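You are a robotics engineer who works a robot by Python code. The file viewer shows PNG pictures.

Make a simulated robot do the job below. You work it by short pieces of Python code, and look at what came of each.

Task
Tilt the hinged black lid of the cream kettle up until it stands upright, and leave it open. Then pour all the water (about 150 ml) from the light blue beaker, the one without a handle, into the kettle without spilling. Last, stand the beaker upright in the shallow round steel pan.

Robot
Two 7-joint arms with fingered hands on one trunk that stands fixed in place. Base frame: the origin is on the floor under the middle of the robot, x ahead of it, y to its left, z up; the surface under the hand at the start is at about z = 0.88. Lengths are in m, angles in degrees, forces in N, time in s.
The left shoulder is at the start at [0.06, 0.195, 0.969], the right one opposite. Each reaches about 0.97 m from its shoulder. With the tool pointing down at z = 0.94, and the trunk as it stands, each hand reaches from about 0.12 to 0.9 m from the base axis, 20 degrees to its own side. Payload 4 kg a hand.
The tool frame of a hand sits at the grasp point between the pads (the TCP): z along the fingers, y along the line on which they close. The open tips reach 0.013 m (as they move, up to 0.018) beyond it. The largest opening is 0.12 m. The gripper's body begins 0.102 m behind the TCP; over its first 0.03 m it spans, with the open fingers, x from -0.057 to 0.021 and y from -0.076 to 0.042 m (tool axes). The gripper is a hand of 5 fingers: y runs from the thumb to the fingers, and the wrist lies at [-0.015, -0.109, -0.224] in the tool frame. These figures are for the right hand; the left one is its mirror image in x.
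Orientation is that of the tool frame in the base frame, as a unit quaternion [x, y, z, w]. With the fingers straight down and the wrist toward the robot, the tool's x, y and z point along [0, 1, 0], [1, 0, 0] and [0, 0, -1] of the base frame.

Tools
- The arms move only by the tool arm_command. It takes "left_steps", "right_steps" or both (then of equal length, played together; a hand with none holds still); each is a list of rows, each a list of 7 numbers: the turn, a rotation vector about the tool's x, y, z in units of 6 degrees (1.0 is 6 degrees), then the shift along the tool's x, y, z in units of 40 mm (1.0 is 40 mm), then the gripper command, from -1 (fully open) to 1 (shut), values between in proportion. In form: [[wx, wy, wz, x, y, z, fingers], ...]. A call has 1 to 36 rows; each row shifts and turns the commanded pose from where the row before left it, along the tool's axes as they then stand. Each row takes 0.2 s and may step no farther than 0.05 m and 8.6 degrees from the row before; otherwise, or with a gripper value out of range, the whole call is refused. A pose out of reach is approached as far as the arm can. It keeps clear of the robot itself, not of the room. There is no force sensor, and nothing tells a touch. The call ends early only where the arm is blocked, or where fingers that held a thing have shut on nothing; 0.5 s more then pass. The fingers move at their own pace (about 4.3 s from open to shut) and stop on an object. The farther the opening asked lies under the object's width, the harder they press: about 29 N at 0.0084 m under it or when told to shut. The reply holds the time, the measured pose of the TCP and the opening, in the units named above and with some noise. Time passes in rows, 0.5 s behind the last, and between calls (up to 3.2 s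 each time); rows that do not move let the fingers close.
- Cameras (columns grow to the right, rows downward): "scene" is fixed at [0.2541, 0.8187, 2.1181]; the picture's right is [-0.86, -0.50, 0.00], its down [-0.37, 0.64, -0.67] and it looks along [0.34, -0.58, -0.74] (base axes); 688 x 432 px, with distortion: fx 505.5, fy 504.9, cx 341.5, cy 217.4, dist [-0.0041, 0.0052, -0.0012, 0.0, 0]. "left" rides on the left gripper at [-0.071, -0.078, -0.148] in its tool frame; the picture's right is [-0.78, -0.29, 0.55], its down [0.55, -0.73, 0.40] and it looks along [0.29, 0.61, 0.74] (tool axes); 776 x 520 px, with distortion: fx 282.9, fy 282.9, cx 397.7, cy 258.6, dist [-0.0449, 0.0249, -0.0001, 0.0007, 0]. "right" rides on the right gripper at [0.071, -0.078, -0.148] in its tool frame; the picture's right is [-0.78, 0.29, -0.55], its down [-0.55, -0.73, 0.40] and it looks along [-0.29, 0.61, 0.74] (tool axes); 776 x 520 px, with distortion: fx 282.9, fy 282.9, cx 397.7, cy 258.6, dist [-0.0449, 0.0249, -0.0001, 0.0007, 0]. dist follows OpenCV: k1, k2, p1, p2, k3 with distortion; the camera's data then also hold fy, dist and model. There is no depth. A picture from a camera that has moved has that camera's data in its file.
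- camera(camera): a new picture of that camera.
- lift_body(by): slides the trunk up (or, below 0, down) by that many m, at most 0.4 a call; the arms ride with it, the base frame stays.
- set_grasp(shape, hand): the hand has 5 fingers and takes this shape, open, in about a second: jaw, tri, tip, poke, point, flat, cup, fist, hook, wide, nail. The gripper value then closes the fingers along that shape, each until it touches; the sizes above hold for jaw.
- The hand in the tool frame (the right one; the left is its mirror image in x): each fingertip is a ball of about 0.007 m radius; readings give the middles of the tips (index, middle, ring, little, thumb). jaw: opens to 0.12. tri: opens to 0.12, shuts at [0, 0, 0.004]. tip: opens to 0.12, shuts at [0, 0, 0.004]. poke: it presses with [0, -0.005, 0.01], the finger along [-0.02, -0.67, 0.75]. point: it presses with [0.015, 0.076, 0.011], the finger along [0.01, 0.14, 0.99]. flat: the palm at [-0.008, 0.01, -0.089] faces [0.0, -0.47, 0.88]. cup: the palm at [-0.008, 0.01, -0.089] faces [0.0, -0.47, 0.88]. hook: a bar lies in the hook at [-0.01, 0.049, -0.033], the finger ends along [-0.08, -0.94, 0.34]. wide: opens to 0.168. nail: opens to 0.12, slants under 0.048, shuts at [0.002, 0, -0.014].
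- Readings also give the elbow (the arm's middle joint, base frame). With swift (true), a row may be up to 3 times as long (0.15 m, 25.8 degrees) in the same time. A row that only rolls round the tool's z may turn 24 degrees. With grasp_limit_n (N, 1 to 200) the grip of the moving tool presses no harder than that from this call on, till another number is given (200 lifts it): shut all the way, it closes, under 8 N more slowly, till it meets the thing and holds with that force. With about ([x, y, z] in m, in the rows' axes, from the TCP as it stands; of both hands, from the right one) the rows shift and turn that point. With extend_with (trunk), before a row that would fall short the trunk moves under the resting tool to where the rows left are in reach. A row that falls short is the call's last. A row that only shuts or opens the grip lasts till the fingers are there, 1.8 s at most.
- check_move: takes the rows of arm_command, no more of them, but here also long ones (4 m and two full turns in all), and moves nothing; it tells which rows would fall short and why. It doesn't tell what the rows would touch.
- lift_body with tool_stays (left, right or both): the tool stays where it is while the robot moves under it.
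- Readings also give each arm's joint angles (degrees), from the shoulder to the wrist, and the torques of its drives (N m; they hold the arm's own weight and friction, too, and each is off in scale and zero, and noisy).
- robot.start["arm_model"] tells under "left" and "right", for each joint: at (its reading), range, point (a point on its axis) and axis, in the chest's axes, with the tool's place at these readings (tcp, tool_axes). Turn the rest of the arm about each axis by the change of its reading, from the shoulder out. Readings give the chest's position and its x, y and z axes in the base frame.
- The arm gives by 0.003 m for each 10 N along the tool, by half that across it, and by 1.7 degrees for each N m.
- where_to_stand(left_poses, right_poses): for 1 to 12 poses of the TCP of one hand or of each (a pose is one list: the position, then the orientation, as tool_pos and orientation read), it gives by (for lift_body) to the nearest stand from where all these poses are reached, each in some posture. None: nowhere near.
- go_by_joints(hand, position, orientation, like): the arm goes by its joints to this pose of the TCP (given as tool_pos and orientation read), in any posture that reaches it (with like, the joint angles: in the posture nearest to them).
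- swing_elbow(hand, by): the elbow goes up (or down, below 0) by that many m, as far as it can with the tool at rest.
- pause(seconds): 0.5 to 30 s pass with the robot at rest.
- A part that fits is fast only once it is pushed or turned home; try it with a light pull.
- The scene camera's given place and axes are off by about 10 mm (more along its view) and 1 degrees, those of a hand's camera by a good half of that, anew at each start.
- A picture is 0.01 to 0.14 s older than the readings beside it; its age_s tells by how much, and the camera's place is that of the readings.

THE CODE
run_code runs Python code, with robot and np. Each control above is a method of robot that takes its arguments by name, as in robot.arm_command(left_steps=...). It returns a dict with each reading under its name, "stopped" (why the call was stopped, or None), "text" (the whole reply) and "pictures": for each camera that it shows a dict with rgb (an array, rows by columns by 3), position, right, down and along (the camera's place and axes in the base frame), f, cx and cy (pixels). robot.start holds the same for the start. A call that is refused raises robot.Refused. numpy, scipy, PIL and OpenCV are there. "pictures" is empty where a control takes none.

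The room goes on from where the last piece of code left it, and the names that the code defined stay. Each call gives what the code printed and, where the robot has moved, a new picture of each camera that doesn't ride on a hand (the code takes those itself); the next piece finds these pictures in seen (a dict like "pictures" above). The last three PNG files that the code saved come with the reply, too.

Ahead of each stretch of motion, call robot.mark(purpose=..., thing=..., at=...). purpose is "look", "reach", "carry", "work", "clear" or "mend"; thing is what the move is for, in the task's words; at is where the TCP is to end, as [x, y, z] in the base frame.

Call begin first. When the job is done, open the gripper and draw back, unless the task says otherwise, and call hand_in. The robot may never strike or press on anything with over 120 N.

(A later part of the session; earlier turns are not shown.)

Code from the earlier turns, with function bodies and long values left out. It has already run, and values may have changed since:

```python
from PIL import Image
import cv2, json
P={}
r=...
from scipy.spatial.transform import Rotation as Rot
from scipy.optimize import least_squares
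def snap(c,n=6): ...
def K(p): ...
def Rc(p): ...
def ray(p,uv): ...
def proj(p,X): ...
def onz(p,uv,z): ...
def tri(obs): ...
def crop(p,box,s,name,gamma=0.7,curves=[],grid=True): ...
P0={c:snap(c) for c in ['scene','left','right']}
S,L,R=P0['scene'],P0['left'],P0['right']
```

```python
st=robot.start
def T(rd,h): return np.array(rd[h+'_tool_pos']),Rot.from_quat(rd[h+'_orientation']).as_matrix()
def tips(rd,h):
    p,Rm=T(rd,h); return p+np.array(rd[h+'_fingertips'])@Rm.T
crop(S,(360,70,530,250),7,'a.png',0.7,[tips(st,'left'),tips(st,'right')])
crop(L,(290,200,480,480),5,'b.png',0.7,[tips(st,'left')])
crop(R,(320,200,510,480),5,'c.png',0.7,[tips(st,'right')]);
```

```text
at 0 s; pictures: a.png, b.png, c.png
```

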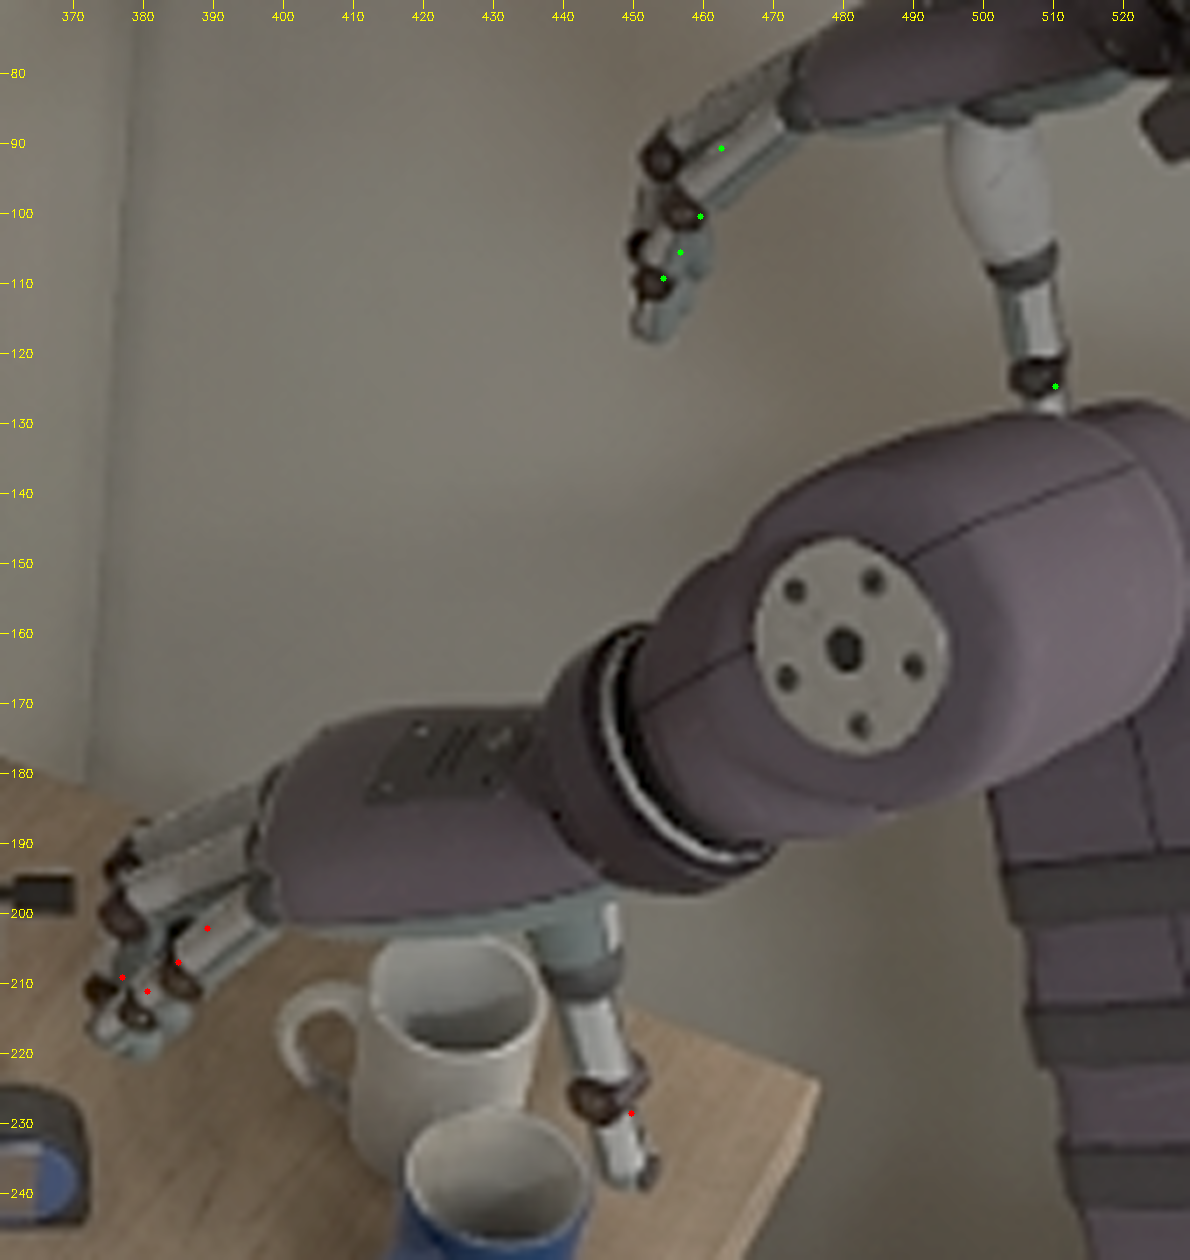

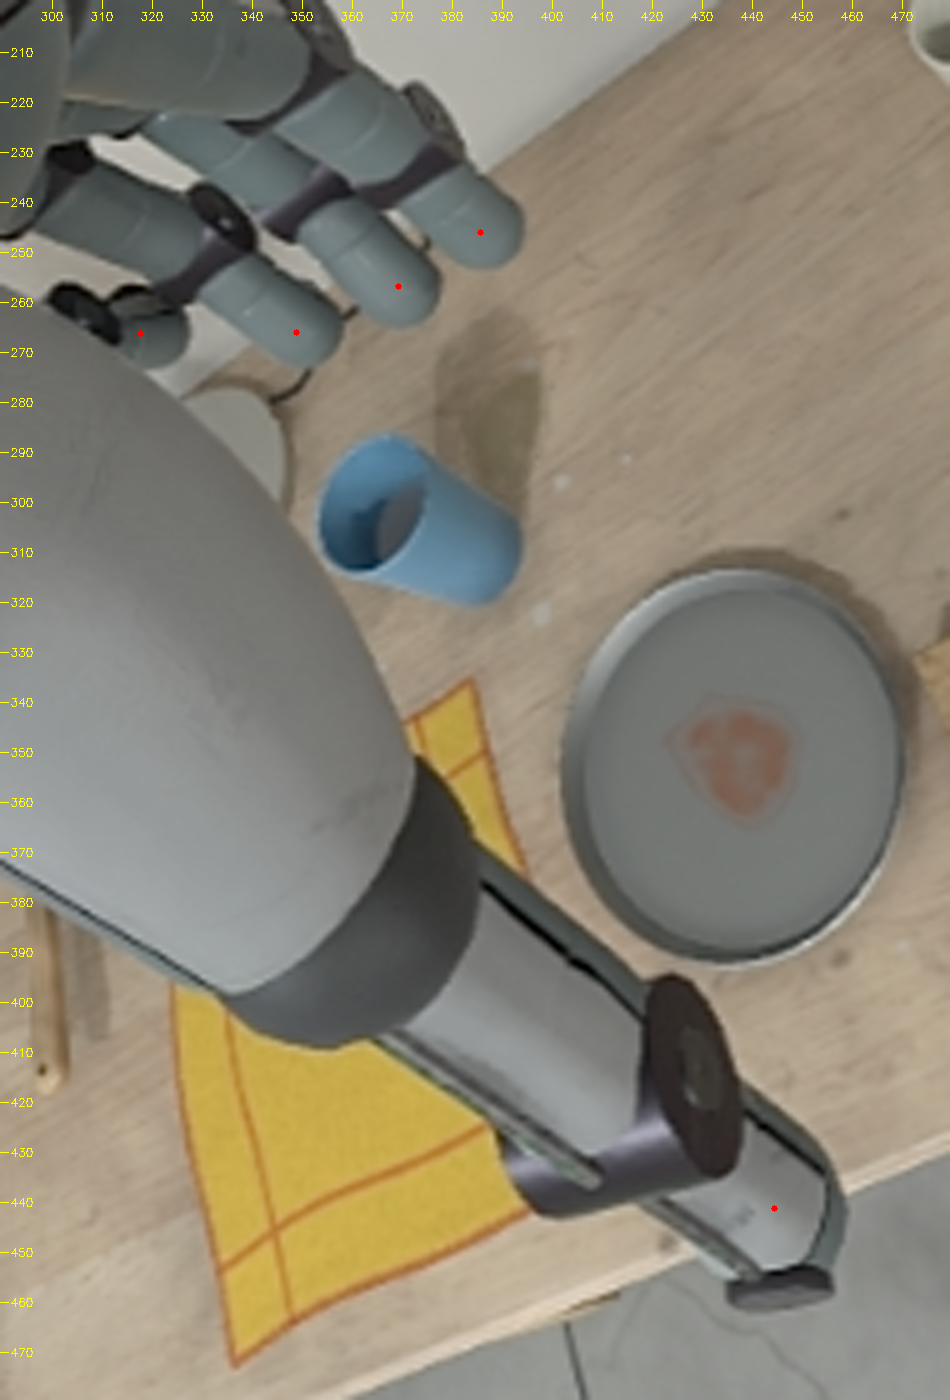

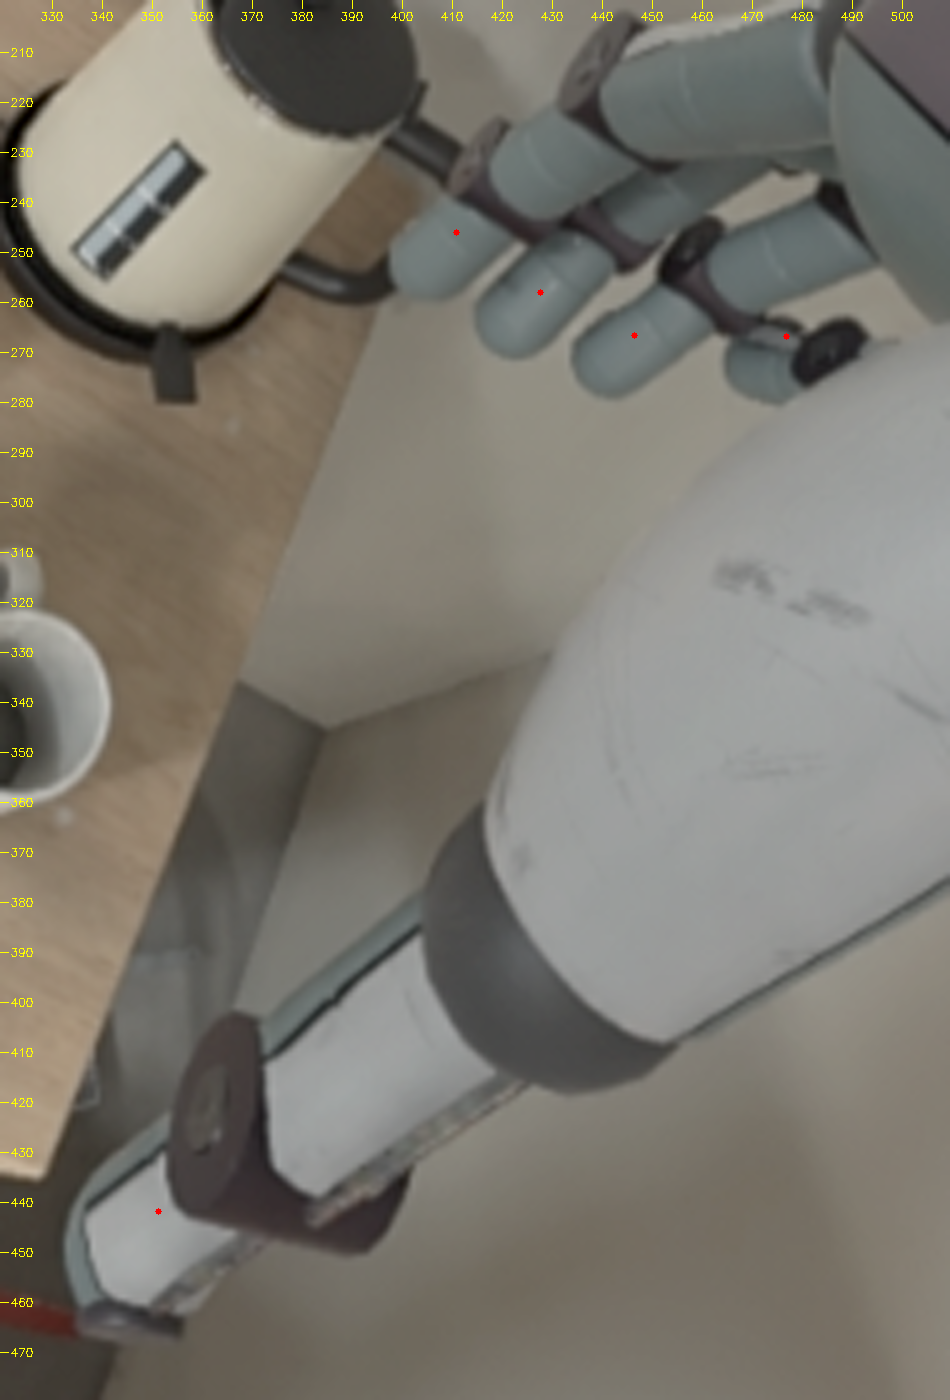

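```python
def cc(x0,y0,s): return lambda X,Y:(x0+(X+.5)/s-.5,y0+(Y+.5)/s-.5)
VIEWS={'S':('scene',S),'L':('left',L),'R':('right',R)}
s1,l1,r1=cc(190,215,5),cc(330,170,5),cc(0,0,4)
s2,l2,r2=cc(290,125,9),cc(515,25,6),cc(305,170,8)
h2=cc(0,0,2)
OBS={
't1':dict(S=s1(325,814),L=l1(343,764),R=r1(210,480)),
't2':dict(S=s1(268,694),L=l1(361,632),R=r1(435,484)),
't3':dict(S=s1(334,639),L=l1(426,608),R=r1(505,546)),
't4':dict(S=s1(583,580),L=l1(643,663),R=r1(542,754)),
't5':dict(S=s1(435,101),L=l1(801,64),R=r1(1197,741)),
't6':dict(S=s1(1170,511),L=l1(1430,982),R=r1(524,1388)),
't7':dict(S=s1(795,885),L=l1(640,1109)),
'd1':dict(S=s1(981,468),L=l1(1138,771),R=r1(614,1141)),
'd2':dict(S=s1(1029,389),L=l1(1286,699),R=r1(743,1206)),
'd3':dict(S=s1(1066,405),L=l1(1329,751),R=r1(708,1249)),
'd4':dict(S=s1(1019,487),L=l1(1179,828),R=r1(572,1182)),
'logo':dict(S=s1(755,309),L=l1(979,433),R=r1(900,940)),
'T':dict(S=s1(1065,363),L=l1(1368,690),R=r1(775,1249)),
'cloth':dict(S=s1(281,911),L=l1(273,827)),
'led':dict(S=s1(1393,982),L=h2(1416,908),R=h2(266,931)),
'estop':dict(L=h2(1322,932),R=h2(172,907)),
'w1':dict(S=s2(499,509),L=l2(399,577),R=r2(401,464)),
'w2':dict(S=s2(541,484),L=l2(472,539),R=r2(451,514)),
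'w3':dict(S=s2(563,716),L=l2(505,780),R=r2(289,690)),
'w4':dict(S=s2(520,748),L=l2(428,817),R=r2(233,637)),
'sw1':dict(S=s2(726,630),L=l2(769,703),R=r2(436,884)),
'sw2':dict(S=s2(726,679),L=l2(735,761),R=r2(370,885)),
'knob':dict(S=s2(358,262),L=l2(284,283),R=r2(634,210)),
'hingeA':dict(S=s2(441,177),L=l2(489,157),R=r2(797,374)),
'spout':dict(S=s2(254,428),L=l2(103,491),R=r2(405,123)),
'lidA':dict(S=s2(225,325),L=l2(139,360),R=r2(557,121)),
}
s3,l3,r3=cc(360,70,7),cc(290,200,5),cc(320,200,5)
NT=np.array([[0.006, 0.067, 0.005], [-0.011, 0.067, 0.005], [-0.0275, 0.068, 0], [-0.043, 0.069, -0.018], [0, -0.067, 0.002]])
def nomtips(rd,h):
    p,Rm=T(rd,h); return p+(NT*([-1,1,1] if h=='left' else 1))@Rm.T
tl,tr=nomtips(st,'left'),nomtips(st,'right')
KN=[('L',tl[0],l3(485,229),1),('L',tl[1],l3(402,289),1),('L',tl[2],l3(304,330),1),('L',tl[4],l3(778,1208),2),
    ('R',tr[0],r3(427,263),1),('R',tr[1],r3(514,321),1),('R',tr[2],r3(610,361),1),('R',tr[4],r3(133,1243),2),
    ('S',tr[0],s3(652,323),1),('S',tl[4],s3(628,1165),1),('S',tl[1],s3(136,1040),1),('S',tl[0],s3(110,1025),1)]
def corr(p,d):
    q=dict(p);Rm=Rc(p);u,_,vt=np.linalg.svd(Rm);Rm=u@vt
    q['position']=np.array(p['position'])+Rm@d[3:];R2=Rm@Rot.from_rotvec(d[:3]).as_matrix()
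    q['right'],q['down'],q['along']=R2.T;return q
CAM=['scene','left','right'];D={c:np.zeros(6) for c in CAM}
def BA(verbose=True):
    global D,PT
    names=list(OBS)
    X0=[tri([(corr(VIEWS[v][1],D[VIEWS[v][0]]),uv) for v,uv in OBS[n].items()])[0] for n in names]
    def res(x,show=False):
        d={c:x[6*i:6*i+6] for i,c in enumerate(CAM)};zt=x[18];X=x[19:].reshape(-1,3);r=[]
        V={k:corr(p,d[c]) for k,(c,p) in VIEWS.items()}
        PR={k:proj(V[k],X) for k in V}
        for i,n in enumerate(names):
            e=[PR[v][i]-uv for v,uv in OBS[n].items()]
            if show: print(n,X[i],np.round(e,1).tolist())
            r+=list(np.ravel(e)/0.5)
            if n[0]=='t' and n[1:].isdigit(): r.append((X[i,2]-zt)/0.0005)
        for v,Xk,uv,s in KN:
            e=proj(V[v],Xk)[0]-uv; r+=list(e/s)
            if show: print(v,e.round(1),end=' ')
        for c in CAM:
            k=1 if c=='scene' else .55
            r+=list(d[c][:3]/np.radians(.7*k))+list(d[c][3:]/(np.array([.007,.007,.014])*k))
        r.append((zt-.88)/.01)
        return np.array(r)
    s=least_squares(res,np.r_[np.ravel([D[c] for c in CAM]),.88,np.ravel(X0)],loss='soft_l1',f_scale=2,x_scale=0.01)
    D={c:s.x[6*i:6*i+6] for i,c in enumerate(CAM)};PT=dict(zip(names,s.x[19:].reshape(-1,3)))
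    if verbose: res(s.x,True)
    print('\ntable',s.x[18]);[print(c,np.degrees(D[c][:3]),D[c][3:]) for c in CAM]
    return s
s=BA()
```

```text
t1 [0.7294 0.42   0.8891] [[0.3, -0.0], [-0.4, 0.2], [0.2, -0.1]]
t2 [0.7957 0.3815 0.8891] [[0.2, -0.1], [-0.1, 0.1], [0.1, -0.2]]
t3 [0.7854 0.3387 0.8892] [[-0.0, -0.0], [0.0, 0.2], [0.1, -0.1]]
t4 [0.6899 0.242  0.8892] [[-0.1, 0.2], [-0.1, 0.2], [0.2, 0.1]]
t5 [0.9576 0.0025 0.8892] [[-0.1, 0.2], [0.1, -0.0], [0.1, -0.1]]
t6 [0.4315 0.0387 0.8891] [[0.3, -0.0], [-0.1, -0.4], [-0.2, 0.0]]
t7 [0.5057 0.3321 0.8892] [[-0.2, 0.2], [0.3, 0.0]]
d1 [0.5325 0.0789 0.9085] [[-0.3, -0.3], [0.1, 0.4], [0.1, -0.0]]
d2 [0.5323 0.0187 0.9078] [[-0.3, 0.0], [0.1, -0.2], [-0.2, 0.1]]
d3 [0.5091 0.018  0.9072] [[-0.2, 0.2], [0.4, -0.2], [-0.2, -0.2]]
d4 [0.5085 0.0787 0.9078] [[-0.2, -0.2], [-0.2, -0.1], [-0.1, 0.4]]
logo [0.694  0.0496 0.9082] [[0.0, -0.0], [-0.1, -0.0], [0.0, 0.0]]
T [ 0.5212 -0.0053  0.9112] [[-0.1, 0.2], [0.2, -0.2], [-0.2, -0.0]]
cloth [0.718  0.4722 0.8895] [[-0.0, -0.0], [0.0, 0.0]]
led [ 0.2145 -0.0583  0.2809] [[0.4, -0.0], [-0.2, -0.1], [0.1, 0.1]]
estop [0.2163 0.0584 0.2943] [[0.0, 0.1], [0.0, -0.1]]
w1 [ 0.8122 -0.177   1.0469] [[0.0, 0.4], [0.1, -0.1], [0.0, -0.1]]
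w2 [ 0.807  -0.1973  1.047 ] [[0.1, -0.2], [-0.1, 0.2], [0.1, 0.0]]
w3 [ 0.7955 -0.1973  0.9398] [[0.2, -0.4], [-0.4, 0.3], [0.2, 0.3]]
w4 [ 0.7996 -0.172   0.9417] [[-0.0, 0.0], [-0.0, -0.1], [-0.1, 0.1]]
sw1 [ 0.7692 -0.2713  0.9298] [[0.0, 0.2], [-0.0, -0.2], [-0.1, 0.1]]
sw2 [ 0.7588 -0.2524  0.9257] [[0.0, 0.3], [0.1, -0.1], [0.0, -0.2]]
knob [ 0.8741 -0.1882  1.1232] [[-0.1, -0.2], [-0.1, -0.2], [-0.3, 0.3]]
hingeA [ 0.8841 -0.2602  1.1036] [[0.1, 0.0], [0.1, 0.2], [0.2, -0.2]]
spout [ 0.8749 -0.1222  1.0981] [[-0.3, 0.4], [0.4, -0.3], [-0.2, -0.2]]
lidA [ 0.909  -0.1586  1.104 ] [[-0.2, -0.6], [0.4, 0.3], [-0.1, -0.3]]
L [-0.2  0.5] L [-0.1  0.3] L [-0.1 -0.2] L [-1.2 -0.9] R [0.6 0.2] R [-0.4  0.2] R [-0.2 -0.3] R [ 1.6 -0.6] S [-0.5  0.9] S [-1.8  2.5] S [ 2.3 -1.5] S [ 9.9 -4.8] 
table 0.8891539590113516
scene [ 0.3095  0.1104 -0.2457] [ 0.0065 -0.0128  0.0171]
left [-0.0515 -0.0372 -0.3979] [-0.0005 -0.0006 -0.0025]
right [0.071  0.1015 0.4188] [ 0.0031 -0.005  -0.004 ]
at 0 s; pictures: none, as the robot has not moved
```

```python
KN=KN[:-2]+[('S',tl[2],s3(136,1040),1),('S',tl[3],s3(110,1025),1),('S',tl[1],s3(170,1015),1)]
s=BA(False)
for k in ['knob','hingeA','spout','lidA','t1','led','estop']: print(k,PT[k])
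def CV(k): c,p=VIEWS[k]; return corr(p,D[c])
Sc,Lc,Rr=CV('S'),CV('L'),CV('R')
def circ(c,r,n=90,Rm=np.eye(3)):
    a=np.linspace(0,2*np.pi,n,endpoint=False);return np.array(c)+r*np.c_[np.cos(a),np.sin(a),0*a]@Rm.T
def fitcirc(obs,x0,z=None):
    def f(x):
        c=[x[0],x[1],x[2] if z is None else z];r=[]
        for p,uvs in obs:
            q=proj(p,circ(c,x[3],2000))
            for uv in uvs:
                r.append(cv2.pointPolygonTest(q.astype(np.float32),(float(uv[0]),float(uv[1])),True))
        return r
    s=least_squares(f,x0,diff_step=1e-3,x_scale=.01);return s.x,np.round(s.fun,1)
print('beaker rim',fitcirc([(Sc,[s1(*a) for a in [(92,725),(185,640),(255,700),(160,786),(120,667),(232,762)]]),
 (Lc,[l1(*a) for a in [(119,672),(187,585),(228,635),(158,724),(140,610)]]),
 (Rr,[r1(*a) for a in [(60,119),(200,150),(325,250),(250,286),(100,243),(2,150)]])],[.77,.45,.99,.04]))
print('pan rim',fitcirc([(Sc,[s1(*a) for a in [(423,810),(610,632),(792,800),(605,981),(480,683),(740,925)]]),
 (Lc,[l1(*a) for a in [(361,925),(540,718),(708,905),(530,1118),(660,1055)]]),
 (Rr,[r1(*a) for a in [(20,515),(250,563),(427,720),(300,853),(100,885)]])],[.6,.35,.9,.1]))
print('lid',fitcirc([(Sc,[s2(*a) for a in [(212,285),(260,212),(380,177),(500,213),(552,290),(510,368),(440,400)]]),
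 (Lc,[l2(*a) for a in [(200,277),(320,197),(450,168),(530,190),(552,250),(480,360),(380,427)]]),
 (Rr,[r2(*a) for a in [(620,132),(720,200),(786,340),(750,430),(670,458),(560,413),(490,335)]])],[.87,-.2,1.1,.06]))
print('lidB',tri([(Lc,l2(285,457)),(Rr,r2(470,275))]))
print('hingeB',tri([(Lc,l2(565,176)),(Rr,r2(770,432))]))
print('wall socket',tri([(Sc,h2(484,363)),(Lc,h2(880,238)),(Rr,h2(663,221))]))
print('peg',tri([(Sc,h2(358,180)),(Lc,h2(378,-5))]))
print('cream cup',tri([(Sc,s1(536,135)),(Lc,l1(785,152)),(Rr,r1(1072,720))]))
print('mug',tri([(Sc,s1(1203,115)),(Lc,h2(1428,505)),(Rr,h2(537,695))]))
crop(Sc,(0,280,300,432),5,'a.png',0.8)
crop(Lc,(170,260,420,460),5,'b.png',0.8);
```

```text
table 0.8798944168003952
scene [ 0.4445  0.1967 -0.2814] [-0.0002 -0.006   0.0065]
left [-0.1395 -0.1341 -0.3819] [-0.0004 -0.0007 -0.0015]
right [0.0663 0.1162 0.396 ] [ 0.0032 -0.0048 -0.0031]
knob [ 0.8808 -0.1899  1.117 ]
hingeA [ 0.8909 -0.2627  1.0971]
spout [ 0.8815 -0.1231  1.0915]
lidA [ 0.9161 -0.1599  1.0974]
t1 [0.7341 0.4259 0.8798]
led [ 0.2133 -0.0583  0.2666]
estop [0.214  0.0599 0.2733]
beaker rim (array([0.7918, 0.4522, 0.9793, 0.0391]), array([ 0. ,  0.3, -0.1,  0.1,  0.4, -1. ,  0.4,  0.2,  0.4, -0.1, -0.1, -0.7, -0.5, -0.1, -0.2,  0.1,  0.5]))
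pan rim (array([0.6096, 0.35  , 0.8929, 0.0941]), array([-0.2, -0.2,  0.2,  0.1, -0.5, -0.1,  0.3,  0. ,  0.2, -0. , -0.4,  0.1,  0.3, -0. ,  0.4, -0.2]))
lid (array([ 0.8788, -0.202 ,  1.0955,  0.0583]), array([ 0.1, -0.3, -0.5,  0.1,  0. , -0.1, -0.2,  0.4, -0.4, -0.3,  0. ,  0.4,  0.3, -0.3,  0.2,  0. ,  0.2,  0.3, -0.6, -0.3,  0.3]))
lidB (array([ 0.8445, -0.1619,  1.0915]), [[-0.5, -0.7], [-0.4, 0.6]])
hingeB (array([ 0.8544, -0.2592,  1.1047]), [[0.0, 0.0], [0.0, -0.0]])
wall socket (array([1.048 , 0.0272, 1.096 ]), [[0.2, 0.3], [-0.1, 0.3], [0.5, -0.2]])
peg (array([0.9583, 0.2378, 1.5556]), [[-0.1, 0.6], [-0.5, -1.2]])
cream cup (array([0.8484, 0.0497, 0.966 ]), [[0.4, 0.2], [-0.7, 0.3], [0.7, 0.1]])
mug (array([ 0.5108, -0.1566,  0.977 ]), [[0.9, 0.3], [-2.7, -1.0], [0.3, 0.1]])
at 0 s; pictures: a.png, b.png
```

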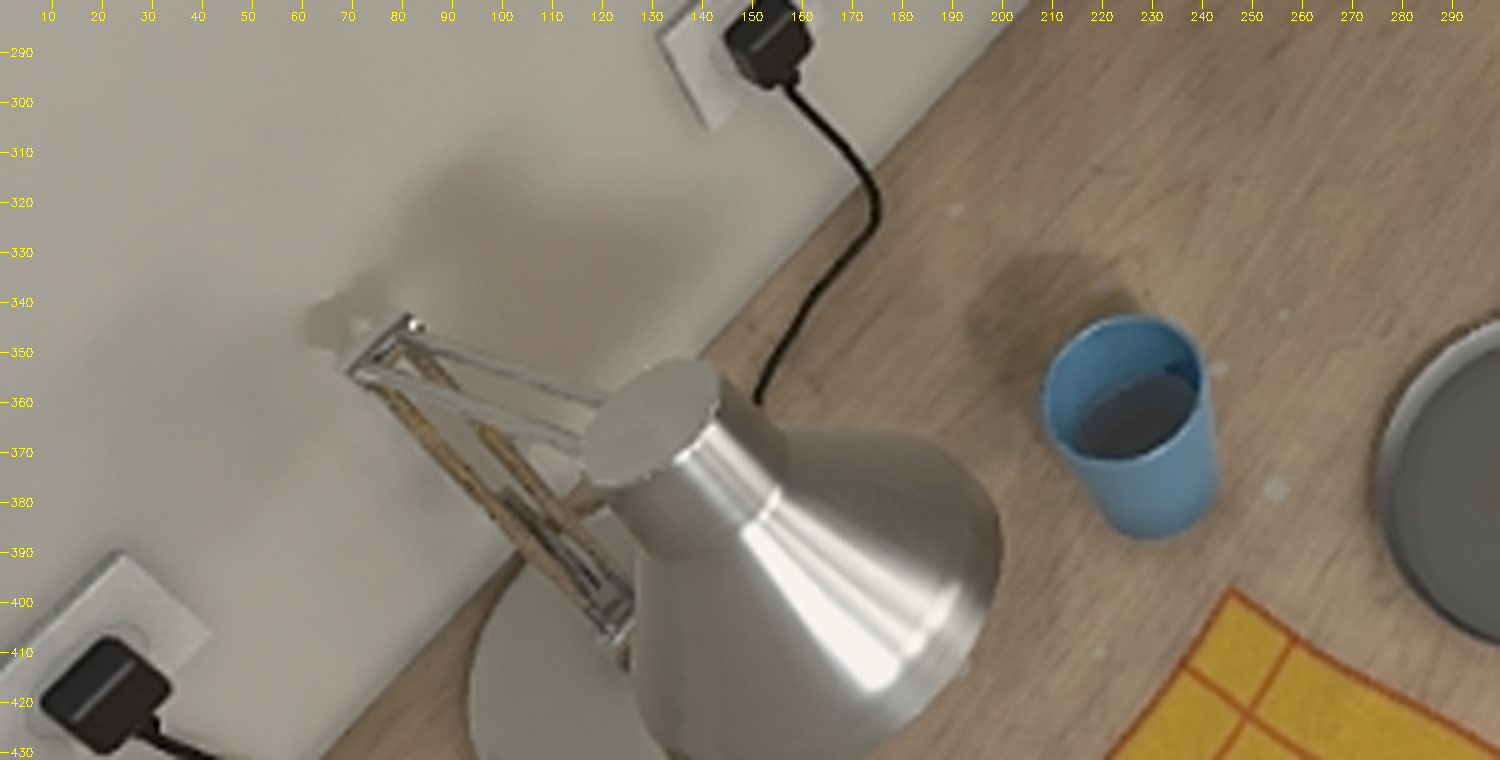

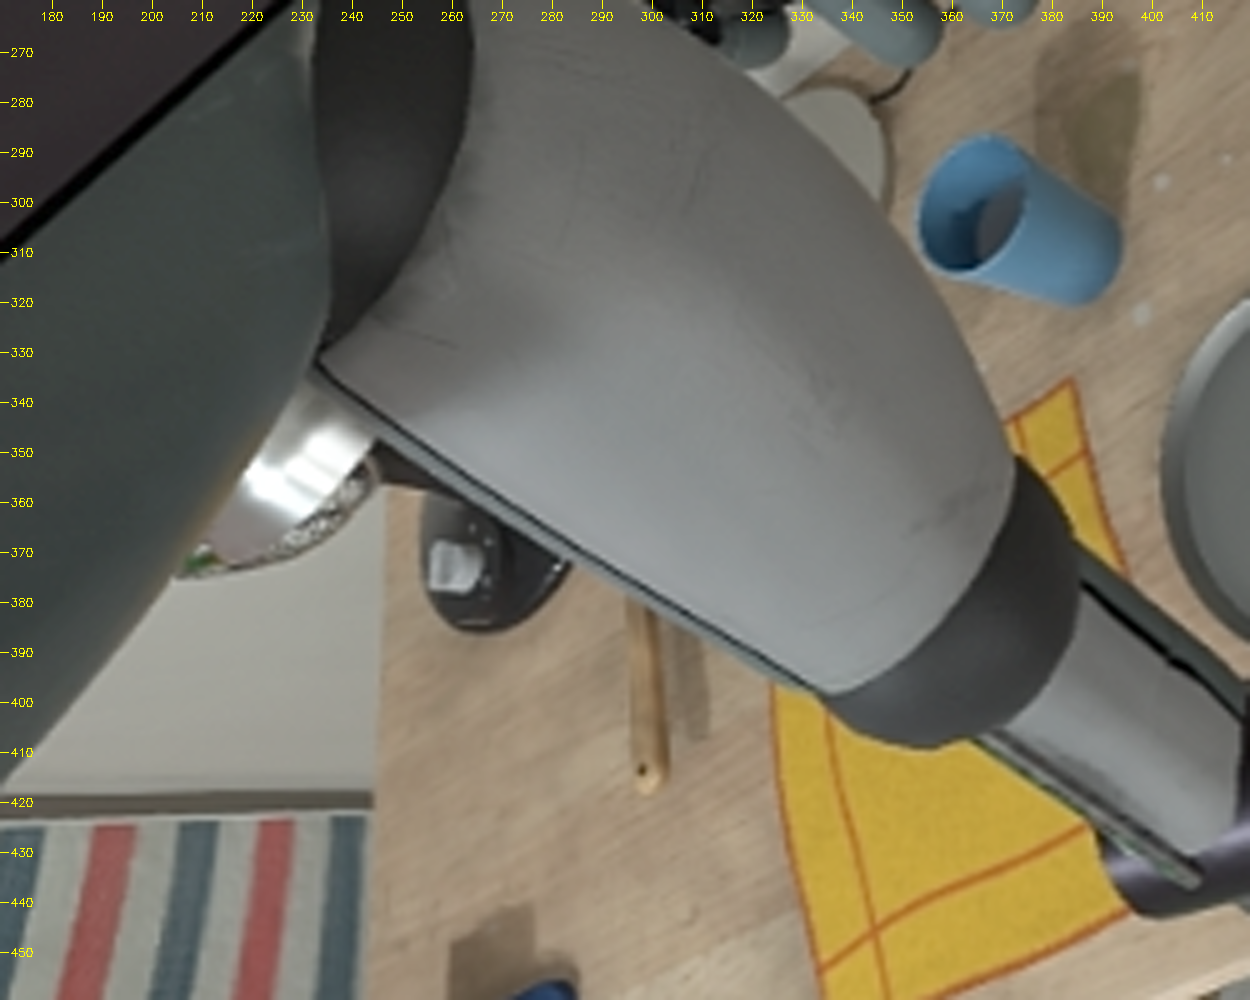

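```python
def Rx(a): return Rot.from_euler('x',a,degrees=True).as_matrix()
def Ry(a): return Rot.from_euler('y',a,degrees=True).as_matrix()
def Rz(a): return Rot.from_euler('z',a,degrees=True).as_matrix()
def Rax(ax,a): return Rot.from_rotvec(np.array(ax)/np.linalg.norm(ax)*np.radians(a)).as_matrix()
R0=np.array([[0,1,0],[1,0,0],[0,0,-1.]]).T
RS=np.array([[0,0,-1],[0,1,0],[1,0,0.]]).T
def pl(p,Rm): return [float(a) for a in np.r_[p,Rot.from_matrix(Rm).as_quat()]]
AM=st['arm_model']
def FK(h,q,chest):
    m=AM[h];pts=np.array(m['point']+[m['tcp']],float);ax=np.array(m['axis'],float);Rm=np.array(m['tool_axes']).T
    for i in range(7):
        Q=Rax(ax[i],q[i]-m['at'][i]);pts[i+1:]=(pts[i+1:]-pts[i])@Q.T+pts[i];ax[i+1:]=ax[i+1:]@Q.T;Rm=Q@Rm
    return pts+chest,Rm
H=np.array([0.877,-0.262,1.097]);G=np.array([0.880,-0.190,1.112])
for pitch in [12,16,20]:
  for roll in [-20,-30]:
    Rg=Rx(roll)@Ry(-pitch)@R0
    ps=[(H+Rx(a)@(G-H),Rx(a)@Rg) for a in [0,30,60,90,100]]
    print(pitch,roll,[round(np.linalg.norm(p+Rm@[-.015,-.109,-.224]-[.06,-.195,1.159]),3) for p,Rm in ps], robot.where_to_stand(right_poses=[pl(*a) for a in ps])['text'])
print(robot.check_move(right_steps=[[0,0,1,1,0,0,-1]])['text'])
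# lamp shade rough
for z in [1.1,1.15,1.2,1.25]: print(z,onz(Sc,(200,390),z),onz(Sc,(163,402),z),onz(Lc,(225,370),z))
print('handle top',tri([(Sc,s2(540,140)),(Lc,l2(720,82))]))
```

```text
12 -20 [np.float64(0.684), np.float64(0.693), np.float64(0.707), np.float64(0.723), np.float64(0.728)] by: None
12 -30 [np.float64(0.685), np.float64(0.692), np.float64(0.706), np.float64(0.722), np.float64(0.727)] by: None
16 -20 [np.float64(0.669), np.float64(0.677), np.float64(0.691), np.float64(0.706), np.float64(0.711)] by: None
16 -30 [np.float64(0.67), np.float64(0.676), np.float64(0.689), np.float64(0.705), np.float64(0.711)] by: None
20 -20 [np.float64(0.654), np.float64(0.662), np.float64(0.675), np.float64(0.69), np.float64(0.695)] by: None
20 -30 [np.float64(0.655), np.float64(0.661), np.float64(0.674), np.float64(0.689), np.float64(0.694)] by: None
every row is in reach
right fingertips at the last pose, as now bent (base frame): [[0.522, -0.139, 1.4], [0.52, -0.156, 1.4], [0.519, -0.173, 1.405], [0.519, -0.188, 1.423], [0.388, -0.131, 1.403]]
1.1 [0.7307 0.5746 1.1   ] [0.7788 0.6324 1.1   ] [0.769 0.882 1.1  ]
1.15 [0.7075 0.5862 1.15  ] [0.7532 0.6412 1.15  ] [0.7247 0.7923 1.15  ]
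1.2 [0.6843 0.5978 1.2   ] [0.7277 0.65   1.2   ] [0.6804 0.7027 1.2   ]
1.25 [0.6611 0.6095 1.25  ] [0.7021 0.6587 1.25  ] [0.6361 0.613  1.25  ]
handle top (array([ 0.8921, -0.3356,  1.0624]), [[-0.0, 0.1], [0.1, -0.3]])
at 0 s; pictures: scene
```

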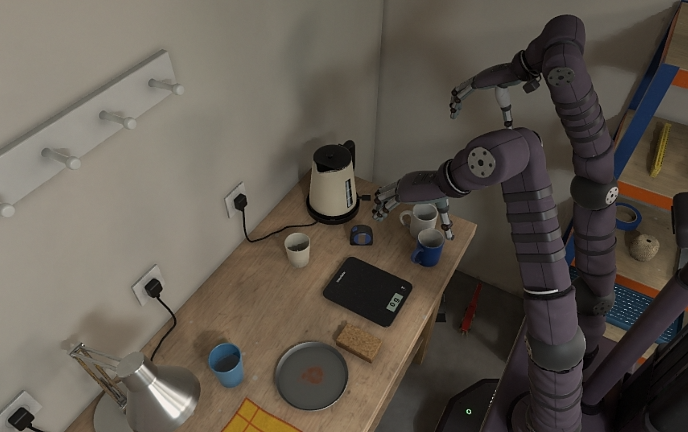

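```python
for pitch in [12,16,20,25,30]:
    out=[]
    for a,roll in [(0,-20),(0,0),(45,20),(90,0),(90,30),(90,60),(90,80)]:
        out.append(robot.where_to_stand(right_poses=[pl(H+Rx(a)@(G-H),Rx(roll)@Ry(-pitch)@R0)])['text'][4:])
    print(pitch,out)
```

```text
12 ['None', 'None', 'None', 'None', 'None', 'None', 'None']
16 ['None', 'None', 'None', 'None', 'None', 'None', 'None']
20 ['0.1', '0.1', 'None', 'None', 'None', 'None', 'None']
25 ['0.1', '0.1', '0.1', '0.1', 'None', 'None', '0.1']
30 ['0.1', '0.1', '0.1', '0.1', '0.1', '0.1', '0.1']
at 0 s; pictures: scene
```

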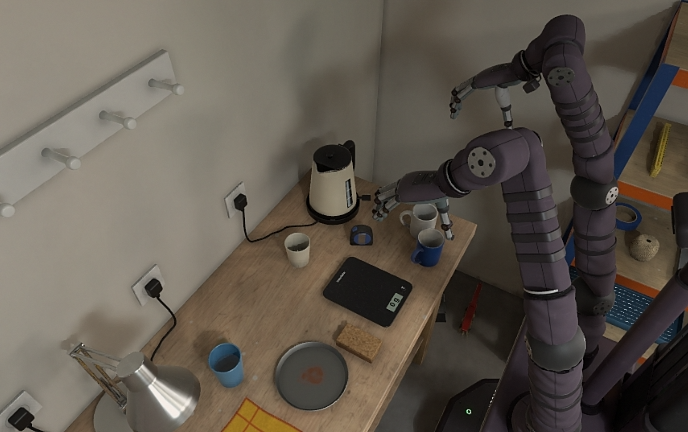

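```python
from scipy.spatial.transform import Slerp
from scipy.interpolate import CubicSpline, PchipInterpolator
CMD={h:[*T(st,h),-1.0] for h in ['left','right']}
def ang(A,B): return np.degrees(Rot.from_matrix(A.T@B).magnitude())
def torows(start,poses):
    p,Rm=start[0],start[1];rows=[]
    for q,Q,g in poses:
        w=np.degrees(Rot.from_matrix(Rm.T@Q).as_rotvec())/6;d=Rm.T@(q-p)/.04
        rows.append([float(a) for a in np.r_[w,d,np.clip(g,-1,1)]]);p,Rm=q,Q
    return rows
def ease(n,k=0.25):
    t=(np.arange(n*20)+.5)/(n*20);v=np.minimum(1,np.minimum(t,1-t)/k) if k else np.ones_like(t)
    s=np.cumsum(v);return (s/s[-1])[19::20]
def seg(a,b,n,via=[],k=0.25):
    C=[a[0]]+[np.array(v,float) for v in via]+[np.array(b[0],float)];sl=Slerp([0,1],Rot.from_matrix([a[1],b[1]]));out=[]
    for s in ease(n,k):
        s=min(s,1);c=list(C)
        while len(c)>1: c=[c[i]*(1-s)+c[i+1]*s for i in range(len(c)-1)]
        out.append([c[0],sl(s).as_matrix(),a[2]+(b[2]-a[2])*s])
    return out
def gw(w): return 1-2*w/0.12
def maxstep(rows):
    a=np.array(rows);return round(np.linalg.norm(a[:,3:6],axis=1).max()*.04,4),round(np.linalg.norm(a[:,:3],axis=1).max()*6,2)
def chk(h,poses):
    rows=torows(CMD[h],poses);print(len(rows),maxstep(rows),robot.check_move(**{h+'_steps':rows})['text'])
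def show(r,h):
    p,Rm=T(r,h);print(h,'pos',p,'err',(p-CMD[h][0]).round(4),round(ang(Rm,CMD[h][1]),2),'w',r[h+'_width'],'q',r[h+'_joint angles'],'elb',r[h+'_elbow'],'tq',r[h+'_joint torques'],'chest',r['chest position'],'t',r['t'])
def go(left=None,right=None,**kw):
    global RD
    a={}
    for h,ps in (('left',left),('right',right)):
        if ps: a[h+'_steps']=torows(CMD[h],ps)
    RD=robot.arm_command(**a,**kw)
    for h,ps in (('left',left),('right',right)):
        if ps: CMD[h]=list(ps[-1]);show(RD,h)
    if RD['stopped']: print('STOPPED',RD['text'])
    return RD
dz=np.array([0,0,.19])
for pitch in [10,13,16,20]:
    Rg=Rx(-20)@Ry(-pitch)@R0
    ps=[(G-Rg[:,2]*.08-dz,Rg,-1)]+[(H+Rx(a)@(G-H)-dz,Rx(a)@Rg,-1) for a in [0,15,30,45,60,75,90,100,110]]
    print(pitch);chk('right',ps)
```

```text
10
10 (np.float64(0.5785), np.float64(22.33)) right hand would fall short: row 8, 9, 10 (row 8: the arm is stretched; short by 0.015 m and 11.0 degrees; no clear posture reaches the last pose from here; it does with the tool turned by [21.0, -4.0, -21.0] degrees about the base axes; with extend_with the robot looks for a place from which the rows are in reach)
right fingertips at the last pose, as now bent (base frame): [[0.945, -0.307, 0.975], [0.945, -0.307, 0.958], [0.945, -0.313, 0.941], [0.943, -0.33, 0.926], [0.812, -0.287, 0.969]]
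13
10 (np.float64(0.5762), np.float64(23.81)) every row is in reach
right fingertips at the last pose, as now bent (base frame): [[0.944, -0.311, 0.975], [0.944, -0.311, 0.958], [0.944, -0.316, 0.941], [0.941, -0.334, 0.926], [0.813, -0.284, 0.969]]
16
10 (np.float64(0.574), np.float64(25.55)) every row is in reach
right fingertips at the last pose, as now bent (base frame): [[0.944, -0.315, 0.976], [0.944, -0.315, 0.959], [0.943, -0.32, 0.942], [0.939, -0.337, 0.927], [0.814, -0.28, 0.97]]
20
10 (np.float64(0.5715), np.float64(28.2)) every row is in reach
right fingertips at the last pose, as now bent (base frame): [[0.943, -0.319, 0.976], [0.943, -0.319, 0.959], [0.942, -0.324, 0.942], [0.937, -0.341, 0.927], [0.816, -0.276, 0.97]]
at 0 s; pictures: scene
```

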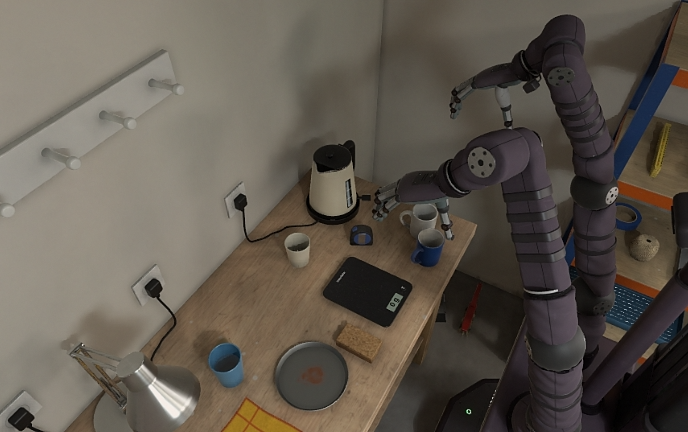

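```python
B=np.array([.792,.452,.88])
Rb=Rz(0)@Ry(18)@RS; pb=B+[.01,0,.066]
def pourpose(lip,tilt,yaw,pd,rel=-55):
    # yaw: hand yaw; pd: pour direction (base yaw)
    d=Rz(pd)@[1,0,0];ax=np.cross([0,0,1],d);Q=Rax(ax,tilt)
    off=Rz(yaw)@(pb-B)-(d*.039+[0,0,.1])
    return np.array(lip)+Q@off,Q@Rz(yaw)@Rb
for yaw,pd in [(-45,-100),(-30,-90),(-20,-85),(-10,-75),(0,-70)]:
    ps=[(pb-Rb[:,2]*.12-dz,Rb,-1),(pb-dz,Rb,-1),(pb+[0,0,.15]-dz,Rb,-1)]
    for t,z in [(0,1.21),(30,1.18),(55,1.15),(90,1.13),(115,1.125),(55,1.15),(0,1.21)]:
        p,Q=pourpose([.879,-.185,z],t,yaw,pd);ps.append((p-dz,Q,-1))
    ps+=[(np.array([.62,.35,1.05])-dz,Rb,-1),(np.array([.62,.35,.95])-dz,Rb,-1)]
    print(yaw,pd,[float(round(np.linalg.norm(p+Q@[.015,-.109,-.224]-[.06,.195,.969]),3)) for p,Q,g in ps]);chk('left',ps)
```

```text
-45 -100 [0.453, 0.567, 0.545, 0.664, 0.67, 0.676, 0.689, 0.699, 0.676, 0.664, 0.35, 0.378]
12 (np.float64(0.6975), np.float64(110.29)) every row is in reach
left fingertips at the last pose, as now bent (base frame): [[0.626, 0.416, 0.765], [0.621, 0.416, 0.749], [0.611, 0.417, 0.734], [0.589, 0.418, 0.725], [0.621, 0.282, 0.76]]
-30 -90 [0.453, 0.567, 0.545, 0.676, 0.684, 0.693, 0.709, 0.72, 0.693, 0.676, 0.35, 0.378]
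12 (np.float64(0.6975), np.float64(110.29)) left hand would fall short: row 8 (row 8: joint 4 at its end (1 is at the shoulder); short by 0.014 m and 16.0 degrees; another posture of the arm reaches the last pose; with extend_with the robot looks for a place from which the rows are in reach)
left fingertips at the last pose, as now bent (base frame): [[0.626, 0.416, 0.765], [0.621, 0.416, 0.749], [0.611, 0.417, 0.734], [0.589, 0.418, 0.725], [0.621, 0.282, 0.76]]
-20 -85 [0.453, 0.567, 0.545, 0.696, 0.703, 0.711, 0.723, 0.73, 0.711, 0.696, 0.35, 0.378]
12 (np.float64(0.6975), np.float64(110.29)) left hand would fall short: row 7, 8, 9 (row 7: joint 5 at its end (1 is at the shoulder); short by 0.013 m and 28.0 degrees; another posture of the arm reaches the last pose; with extend_with the robot looks for a place from which the rows are in reach)
left fingertips at the last pose, as now bent (base frame): [[0.626, 0.416, 0.765], [0.621, 0.416, 0.748], [0.611, 0.417, 0.734], [0.589, 0.418, 0.725], [0.621, 0.282, 0.76]]
-10 -75 [0.453, 0.567, 0.545, 0.72, 0.73, 0.74, 0.755, 0.763, 0.74, 0.72, 0.35, 0.378]
12 (np.float64(0.6975), np.float64(110.29)) left hand would fall short: row 4, 5, 6, 7, 8, 9, 10 (row 4: the arm is stretched; short by 0.012 m and 0.0 degrees; another posture of the arm reaches the last pose; with extend_with the robot looks for a place from which the rows are in reach)
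left fingertips at the last pose, as now bent (base frame): [[0.626, 0.416, 0.765], [0.621, 0.416, 0.748], [0.611, 0.417, 0.734], [0.589, 0.418, 0.725], [0.621, 0.282, 0.76]]
0 -70 [0.453, 0.567, 0.545, 0.753, 0.761, 0.767, 0.774, 0.776, 0.767, 0.753, 0.35, 0.378]
12 (np.float64(0.6975), np.float64(110.29)) left hand would fall short: row 4, 5, 6, 7, 8, 9, 10 (row 4: the arm is stretched; short by 0.063 m and 0.0 degrees; another posture of the arm reaches the last pose; with extend_with the robot looks for a place from which the rows are in reach)
left fingertips at the last pose, as now bent (base frame): [[0.626, 0.416, 0.765], [0.621, 0.416, 0.748], [0.611, 0.417, 0.734], [0.589, 0.418, 0.725], [0.621, 0.282, 0.76]]
at 0 s; pictures: scene
```

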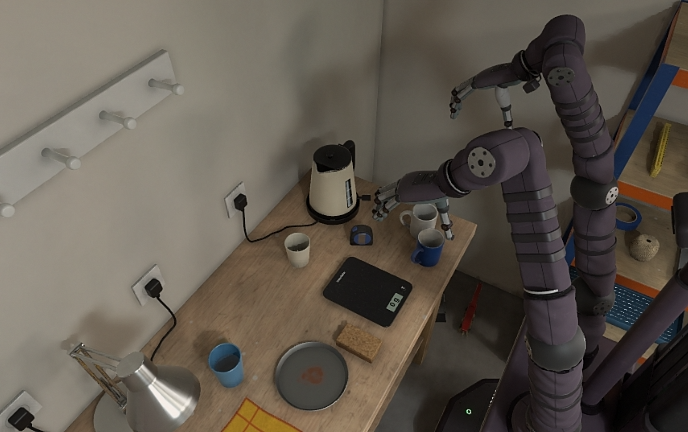

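```python
Rg=Rx(-15)@Ry(-16)@R0
pre=G-Rg[:,2]*.075
robot.mark(purpose='reach',thing='knob of the hinged black lid of the cream kettle',at=pre.tolist())
r=robot.lift_body(by=0.19,tool_stays='both');print(r['text'])
r=robot.set_grasp(shape='tip',hand='right');print(r['text'])
for h in ['left','right']: show(r,h)
RD=r
```

```text
t: 3.3
left_tool_pos: [0.4596, 0.1691, 1.3881]
left_orientation: [0.707, 0.707, 0.0, -0.001]
left_width: 0.1197
left_shape: jaw
left_fingertips: [[-0.0061, 0.0661, 0.0048], [0.0102, 0.067, 0.0047], [0.0282, 0.068, 0.0005], [0.0433, 0.0692, -0.0185], [0.0003, -0.0664, 0.0026]]
left_joint angles: [-25.1, -10.0, 11.4, 100.9, -35.8, 70.3, 36.7]
left_joint torques: [-2.18, -4.43, 3.47, -8.51, -1.53, -0.78, -0.03]
left_elbow: [0.034, 0.3176, 1.4898]
right_tool_pos: [0.4553, -0.1766, 1.4029]
right_orientation: [0.707, 0.708, 0.0, 0.0]
right_width: 0.12
right_shape: jaw
right_fingertips: [[0.0057, 0.0666, 0.0046], [-0.0119, 0.0673, 0.0052], [-0.0278, 0.0672, 0.0002], [-0.0429, 0.0688, -0.0178], [0.0003, -0.0669, 0.0022]]
right_joint angles: [-21.6, -10.2, 14.3, 98.0, -34.5, 72.4, 34.3]
right_joint torques: [-1.89, -4.77, 3.59, -8.76, -1.3, -0.77, 0.11]
right_elbow: [0.0333, -0.3171, 1.489]
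trunk travel left (down, up): [-0.581, 0.009]
chest position: [0.0011, 0.0002, 1.1566]
chest axes: [[1.0, 0.0, -0.0007], [0.0, 1.0, 0.0], [0.0007, 0.0, 1.0]]
t: 4.2
left_tool_pos: [0.4597, 0.1692, 1.3884]
left_orientation: [0.707, 0.707, 0.0, -0.001]
left_width: 0.1197
left_shape: jaw
left_fingertips: [[-0.0061, 0.0661, 0.0048], [0.0102, 0.067, 0.0047], [0.0282, 0.068, 0.0005], [0.0433, 0.0692, -0.0185], [0.0003, -0.0664, 0.0026]]
left_joint angles: [-25.1, -10.0, 11.4, 100.8, -35.8, 70.4, 36.7]
left_joint torques: [-2.73, -5.0, 3.7, -8.19, -1.57, -0.69, 0.02]
left_elbow: [0.0341, 0.3195, 1.4888]
right_tool_pos: [0.4553, -0.1776, 1.4043]
right_orientation: [0.707, 0.708, 0.0, 0.0]
right_width: 0.12
right_shape: tip
right_fingertips: [[0.0, 0.0669, 0.0047], [-0.0085, -0.0075, -0.054], [-0.0237, -0.0112, -0.0584], [-0.038, -0.0122, -0.0654], [0.0003, -0.0669, 0.0022]]
right_joint angles: [-21.6, -10.2, 14.4, 97.9, -34.5, 72.5, 34.3]
right_joint torques: [-2.13, -4.35, 2.99, -8.71, -1.31, -0.72, 0.03]
right_elbow: [0.0333, -0.3171, 1.489]
trunk travel left (down, up): [-0.581, 0.009]
chest position: [0.0011, 0.0002, 1.1565]
chest axes: [[1.0, 0.0, -0.0007], [0.0, 1.0, 0.0], [0.0007, 0.0, 1.0]]
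left pos [0.4597 0.1692 1.3884] err [0. 0. 0.] 0.0 w 0.1197 q [-25.1, -10.0, 11.4, 100.8, -35.8, 70.4, 36.7] elb [0.0341, 0.3195, 1.4888] tq [-2.73, -5.0, 3.7, -8.19, -1.57, -0.69, 0.02] chest [0.0011, 0.0002, 1.1565] t 4.2
right pos [ 0.4553 -0.1776  1.4043] err [-0.0014  0.001  -0.0002] 0.0 w 0.12 q [-21.6, -10.2, 14.4, 97.9, -34.5, 72.5, 34.3] elb [0.0333, -0.3171, 1.489] tq [-2.13, -4.35, 2.99, -8.71, -1.31, -0.72, 0.03] chest [0.0011, 0.0002, 1.1565] t 4.2
at 4 s; pictures: scene
```

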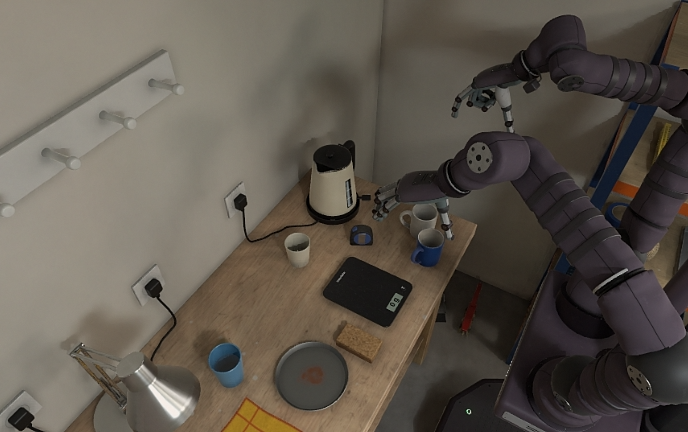

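```python
CMD['right'][0]=np.array(RD['right_tool_pos'])
ps=seg(CMD['right'],[pre,Rg,gw(.048)],16,via=[pre-Rg[:,2]*.14])
print(maxstep(torows(CMD['right'],ps)))
go(right=ps)
R1=snap('right');VIEWS['R1']=('right',R1);RD1=RD
S1=snap('scene')
print(RD['right_fingertips'])
crop(CV('R1'),(0,0,776,520),2,'a.png',0.6,[tips(RD,'right'),[PT[k] for k in ['knob','hingeA','spout','lidA']]])
crop(corr(S1,D['scene']),(280,80,420,230),7,'b.png',0.6,[tips(RD,'right')]);
```

```text
(np.float64(0.0525), np.float64(1.82))
Traceback (most recent call last):
  File "code12", line 5, in <module>
    go(right=ps)
    ~~^^^^^^^^^^
  File "code9", line 34, in go
    RD=robot.arm_command(**a,**kw)
Refused: row 5 steps farther than a row can; nothing moved
at 4 s; pictures: scene
```

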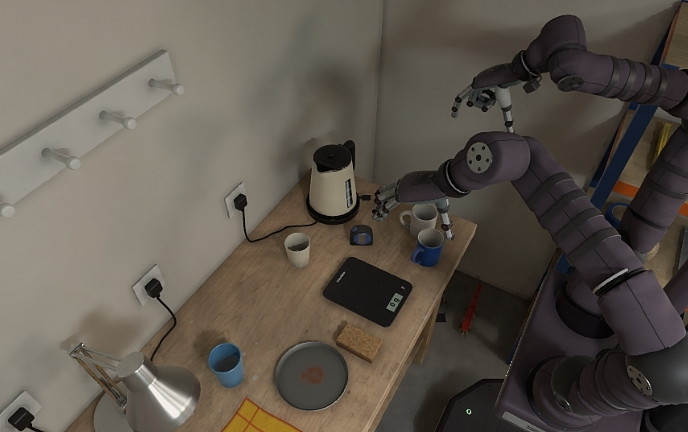

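```python
ps=seg(CMD['right'],[pre,Rg,gw(.048)],19,via=[pre-Rg[:,2]*.14])
print(maxstep(torows(CMD['right'],ps)))
go(right=ps)
R1=snap('right');VIEWS['R1']=('right',R1);RD1=RD
S1=snap('scene')
print(RD['right_fingertips'])
crop(CV('R1'),(0,0,776,520),2,'a.png',0.6,[tips(RD,'right'),[PT[k] for k in ['knob','hingeA','spout','lidA']]])
crop(corr(S1,D['scene']),(280,80,420,230),7,'b.png',0.6,[tips(RD,'right')]);
```

```text
(np.float64(0.0439), np.float64(1.54))
right pos [ 0.8581 -0.1725  1.1822] err [-0.0012 -0.0012  0.0006] 0.27 w 0.0482 q [-15.4, 45.3, -4.0, 67.2, -66.6, 31.8, 44.1] elb [0.3277, -0.2036, 1.3905] tq [-8.6, -22.64, 2.0, -9.26, -1.12, -0.47, 0.15] chest [0.0023, 0.0005, 1.1575] t 9.2
[[-0.0004, 0.0304, 0.0042], [-0.0074, -0.007, -0.0563], [-0.0231, -0.0095, -0.0653], [-0.0368, -0.0092, -0.073], [0.0005, -0.0331, 0.0042]]
at 9 s; pictures: scene, a.png, b.png
```

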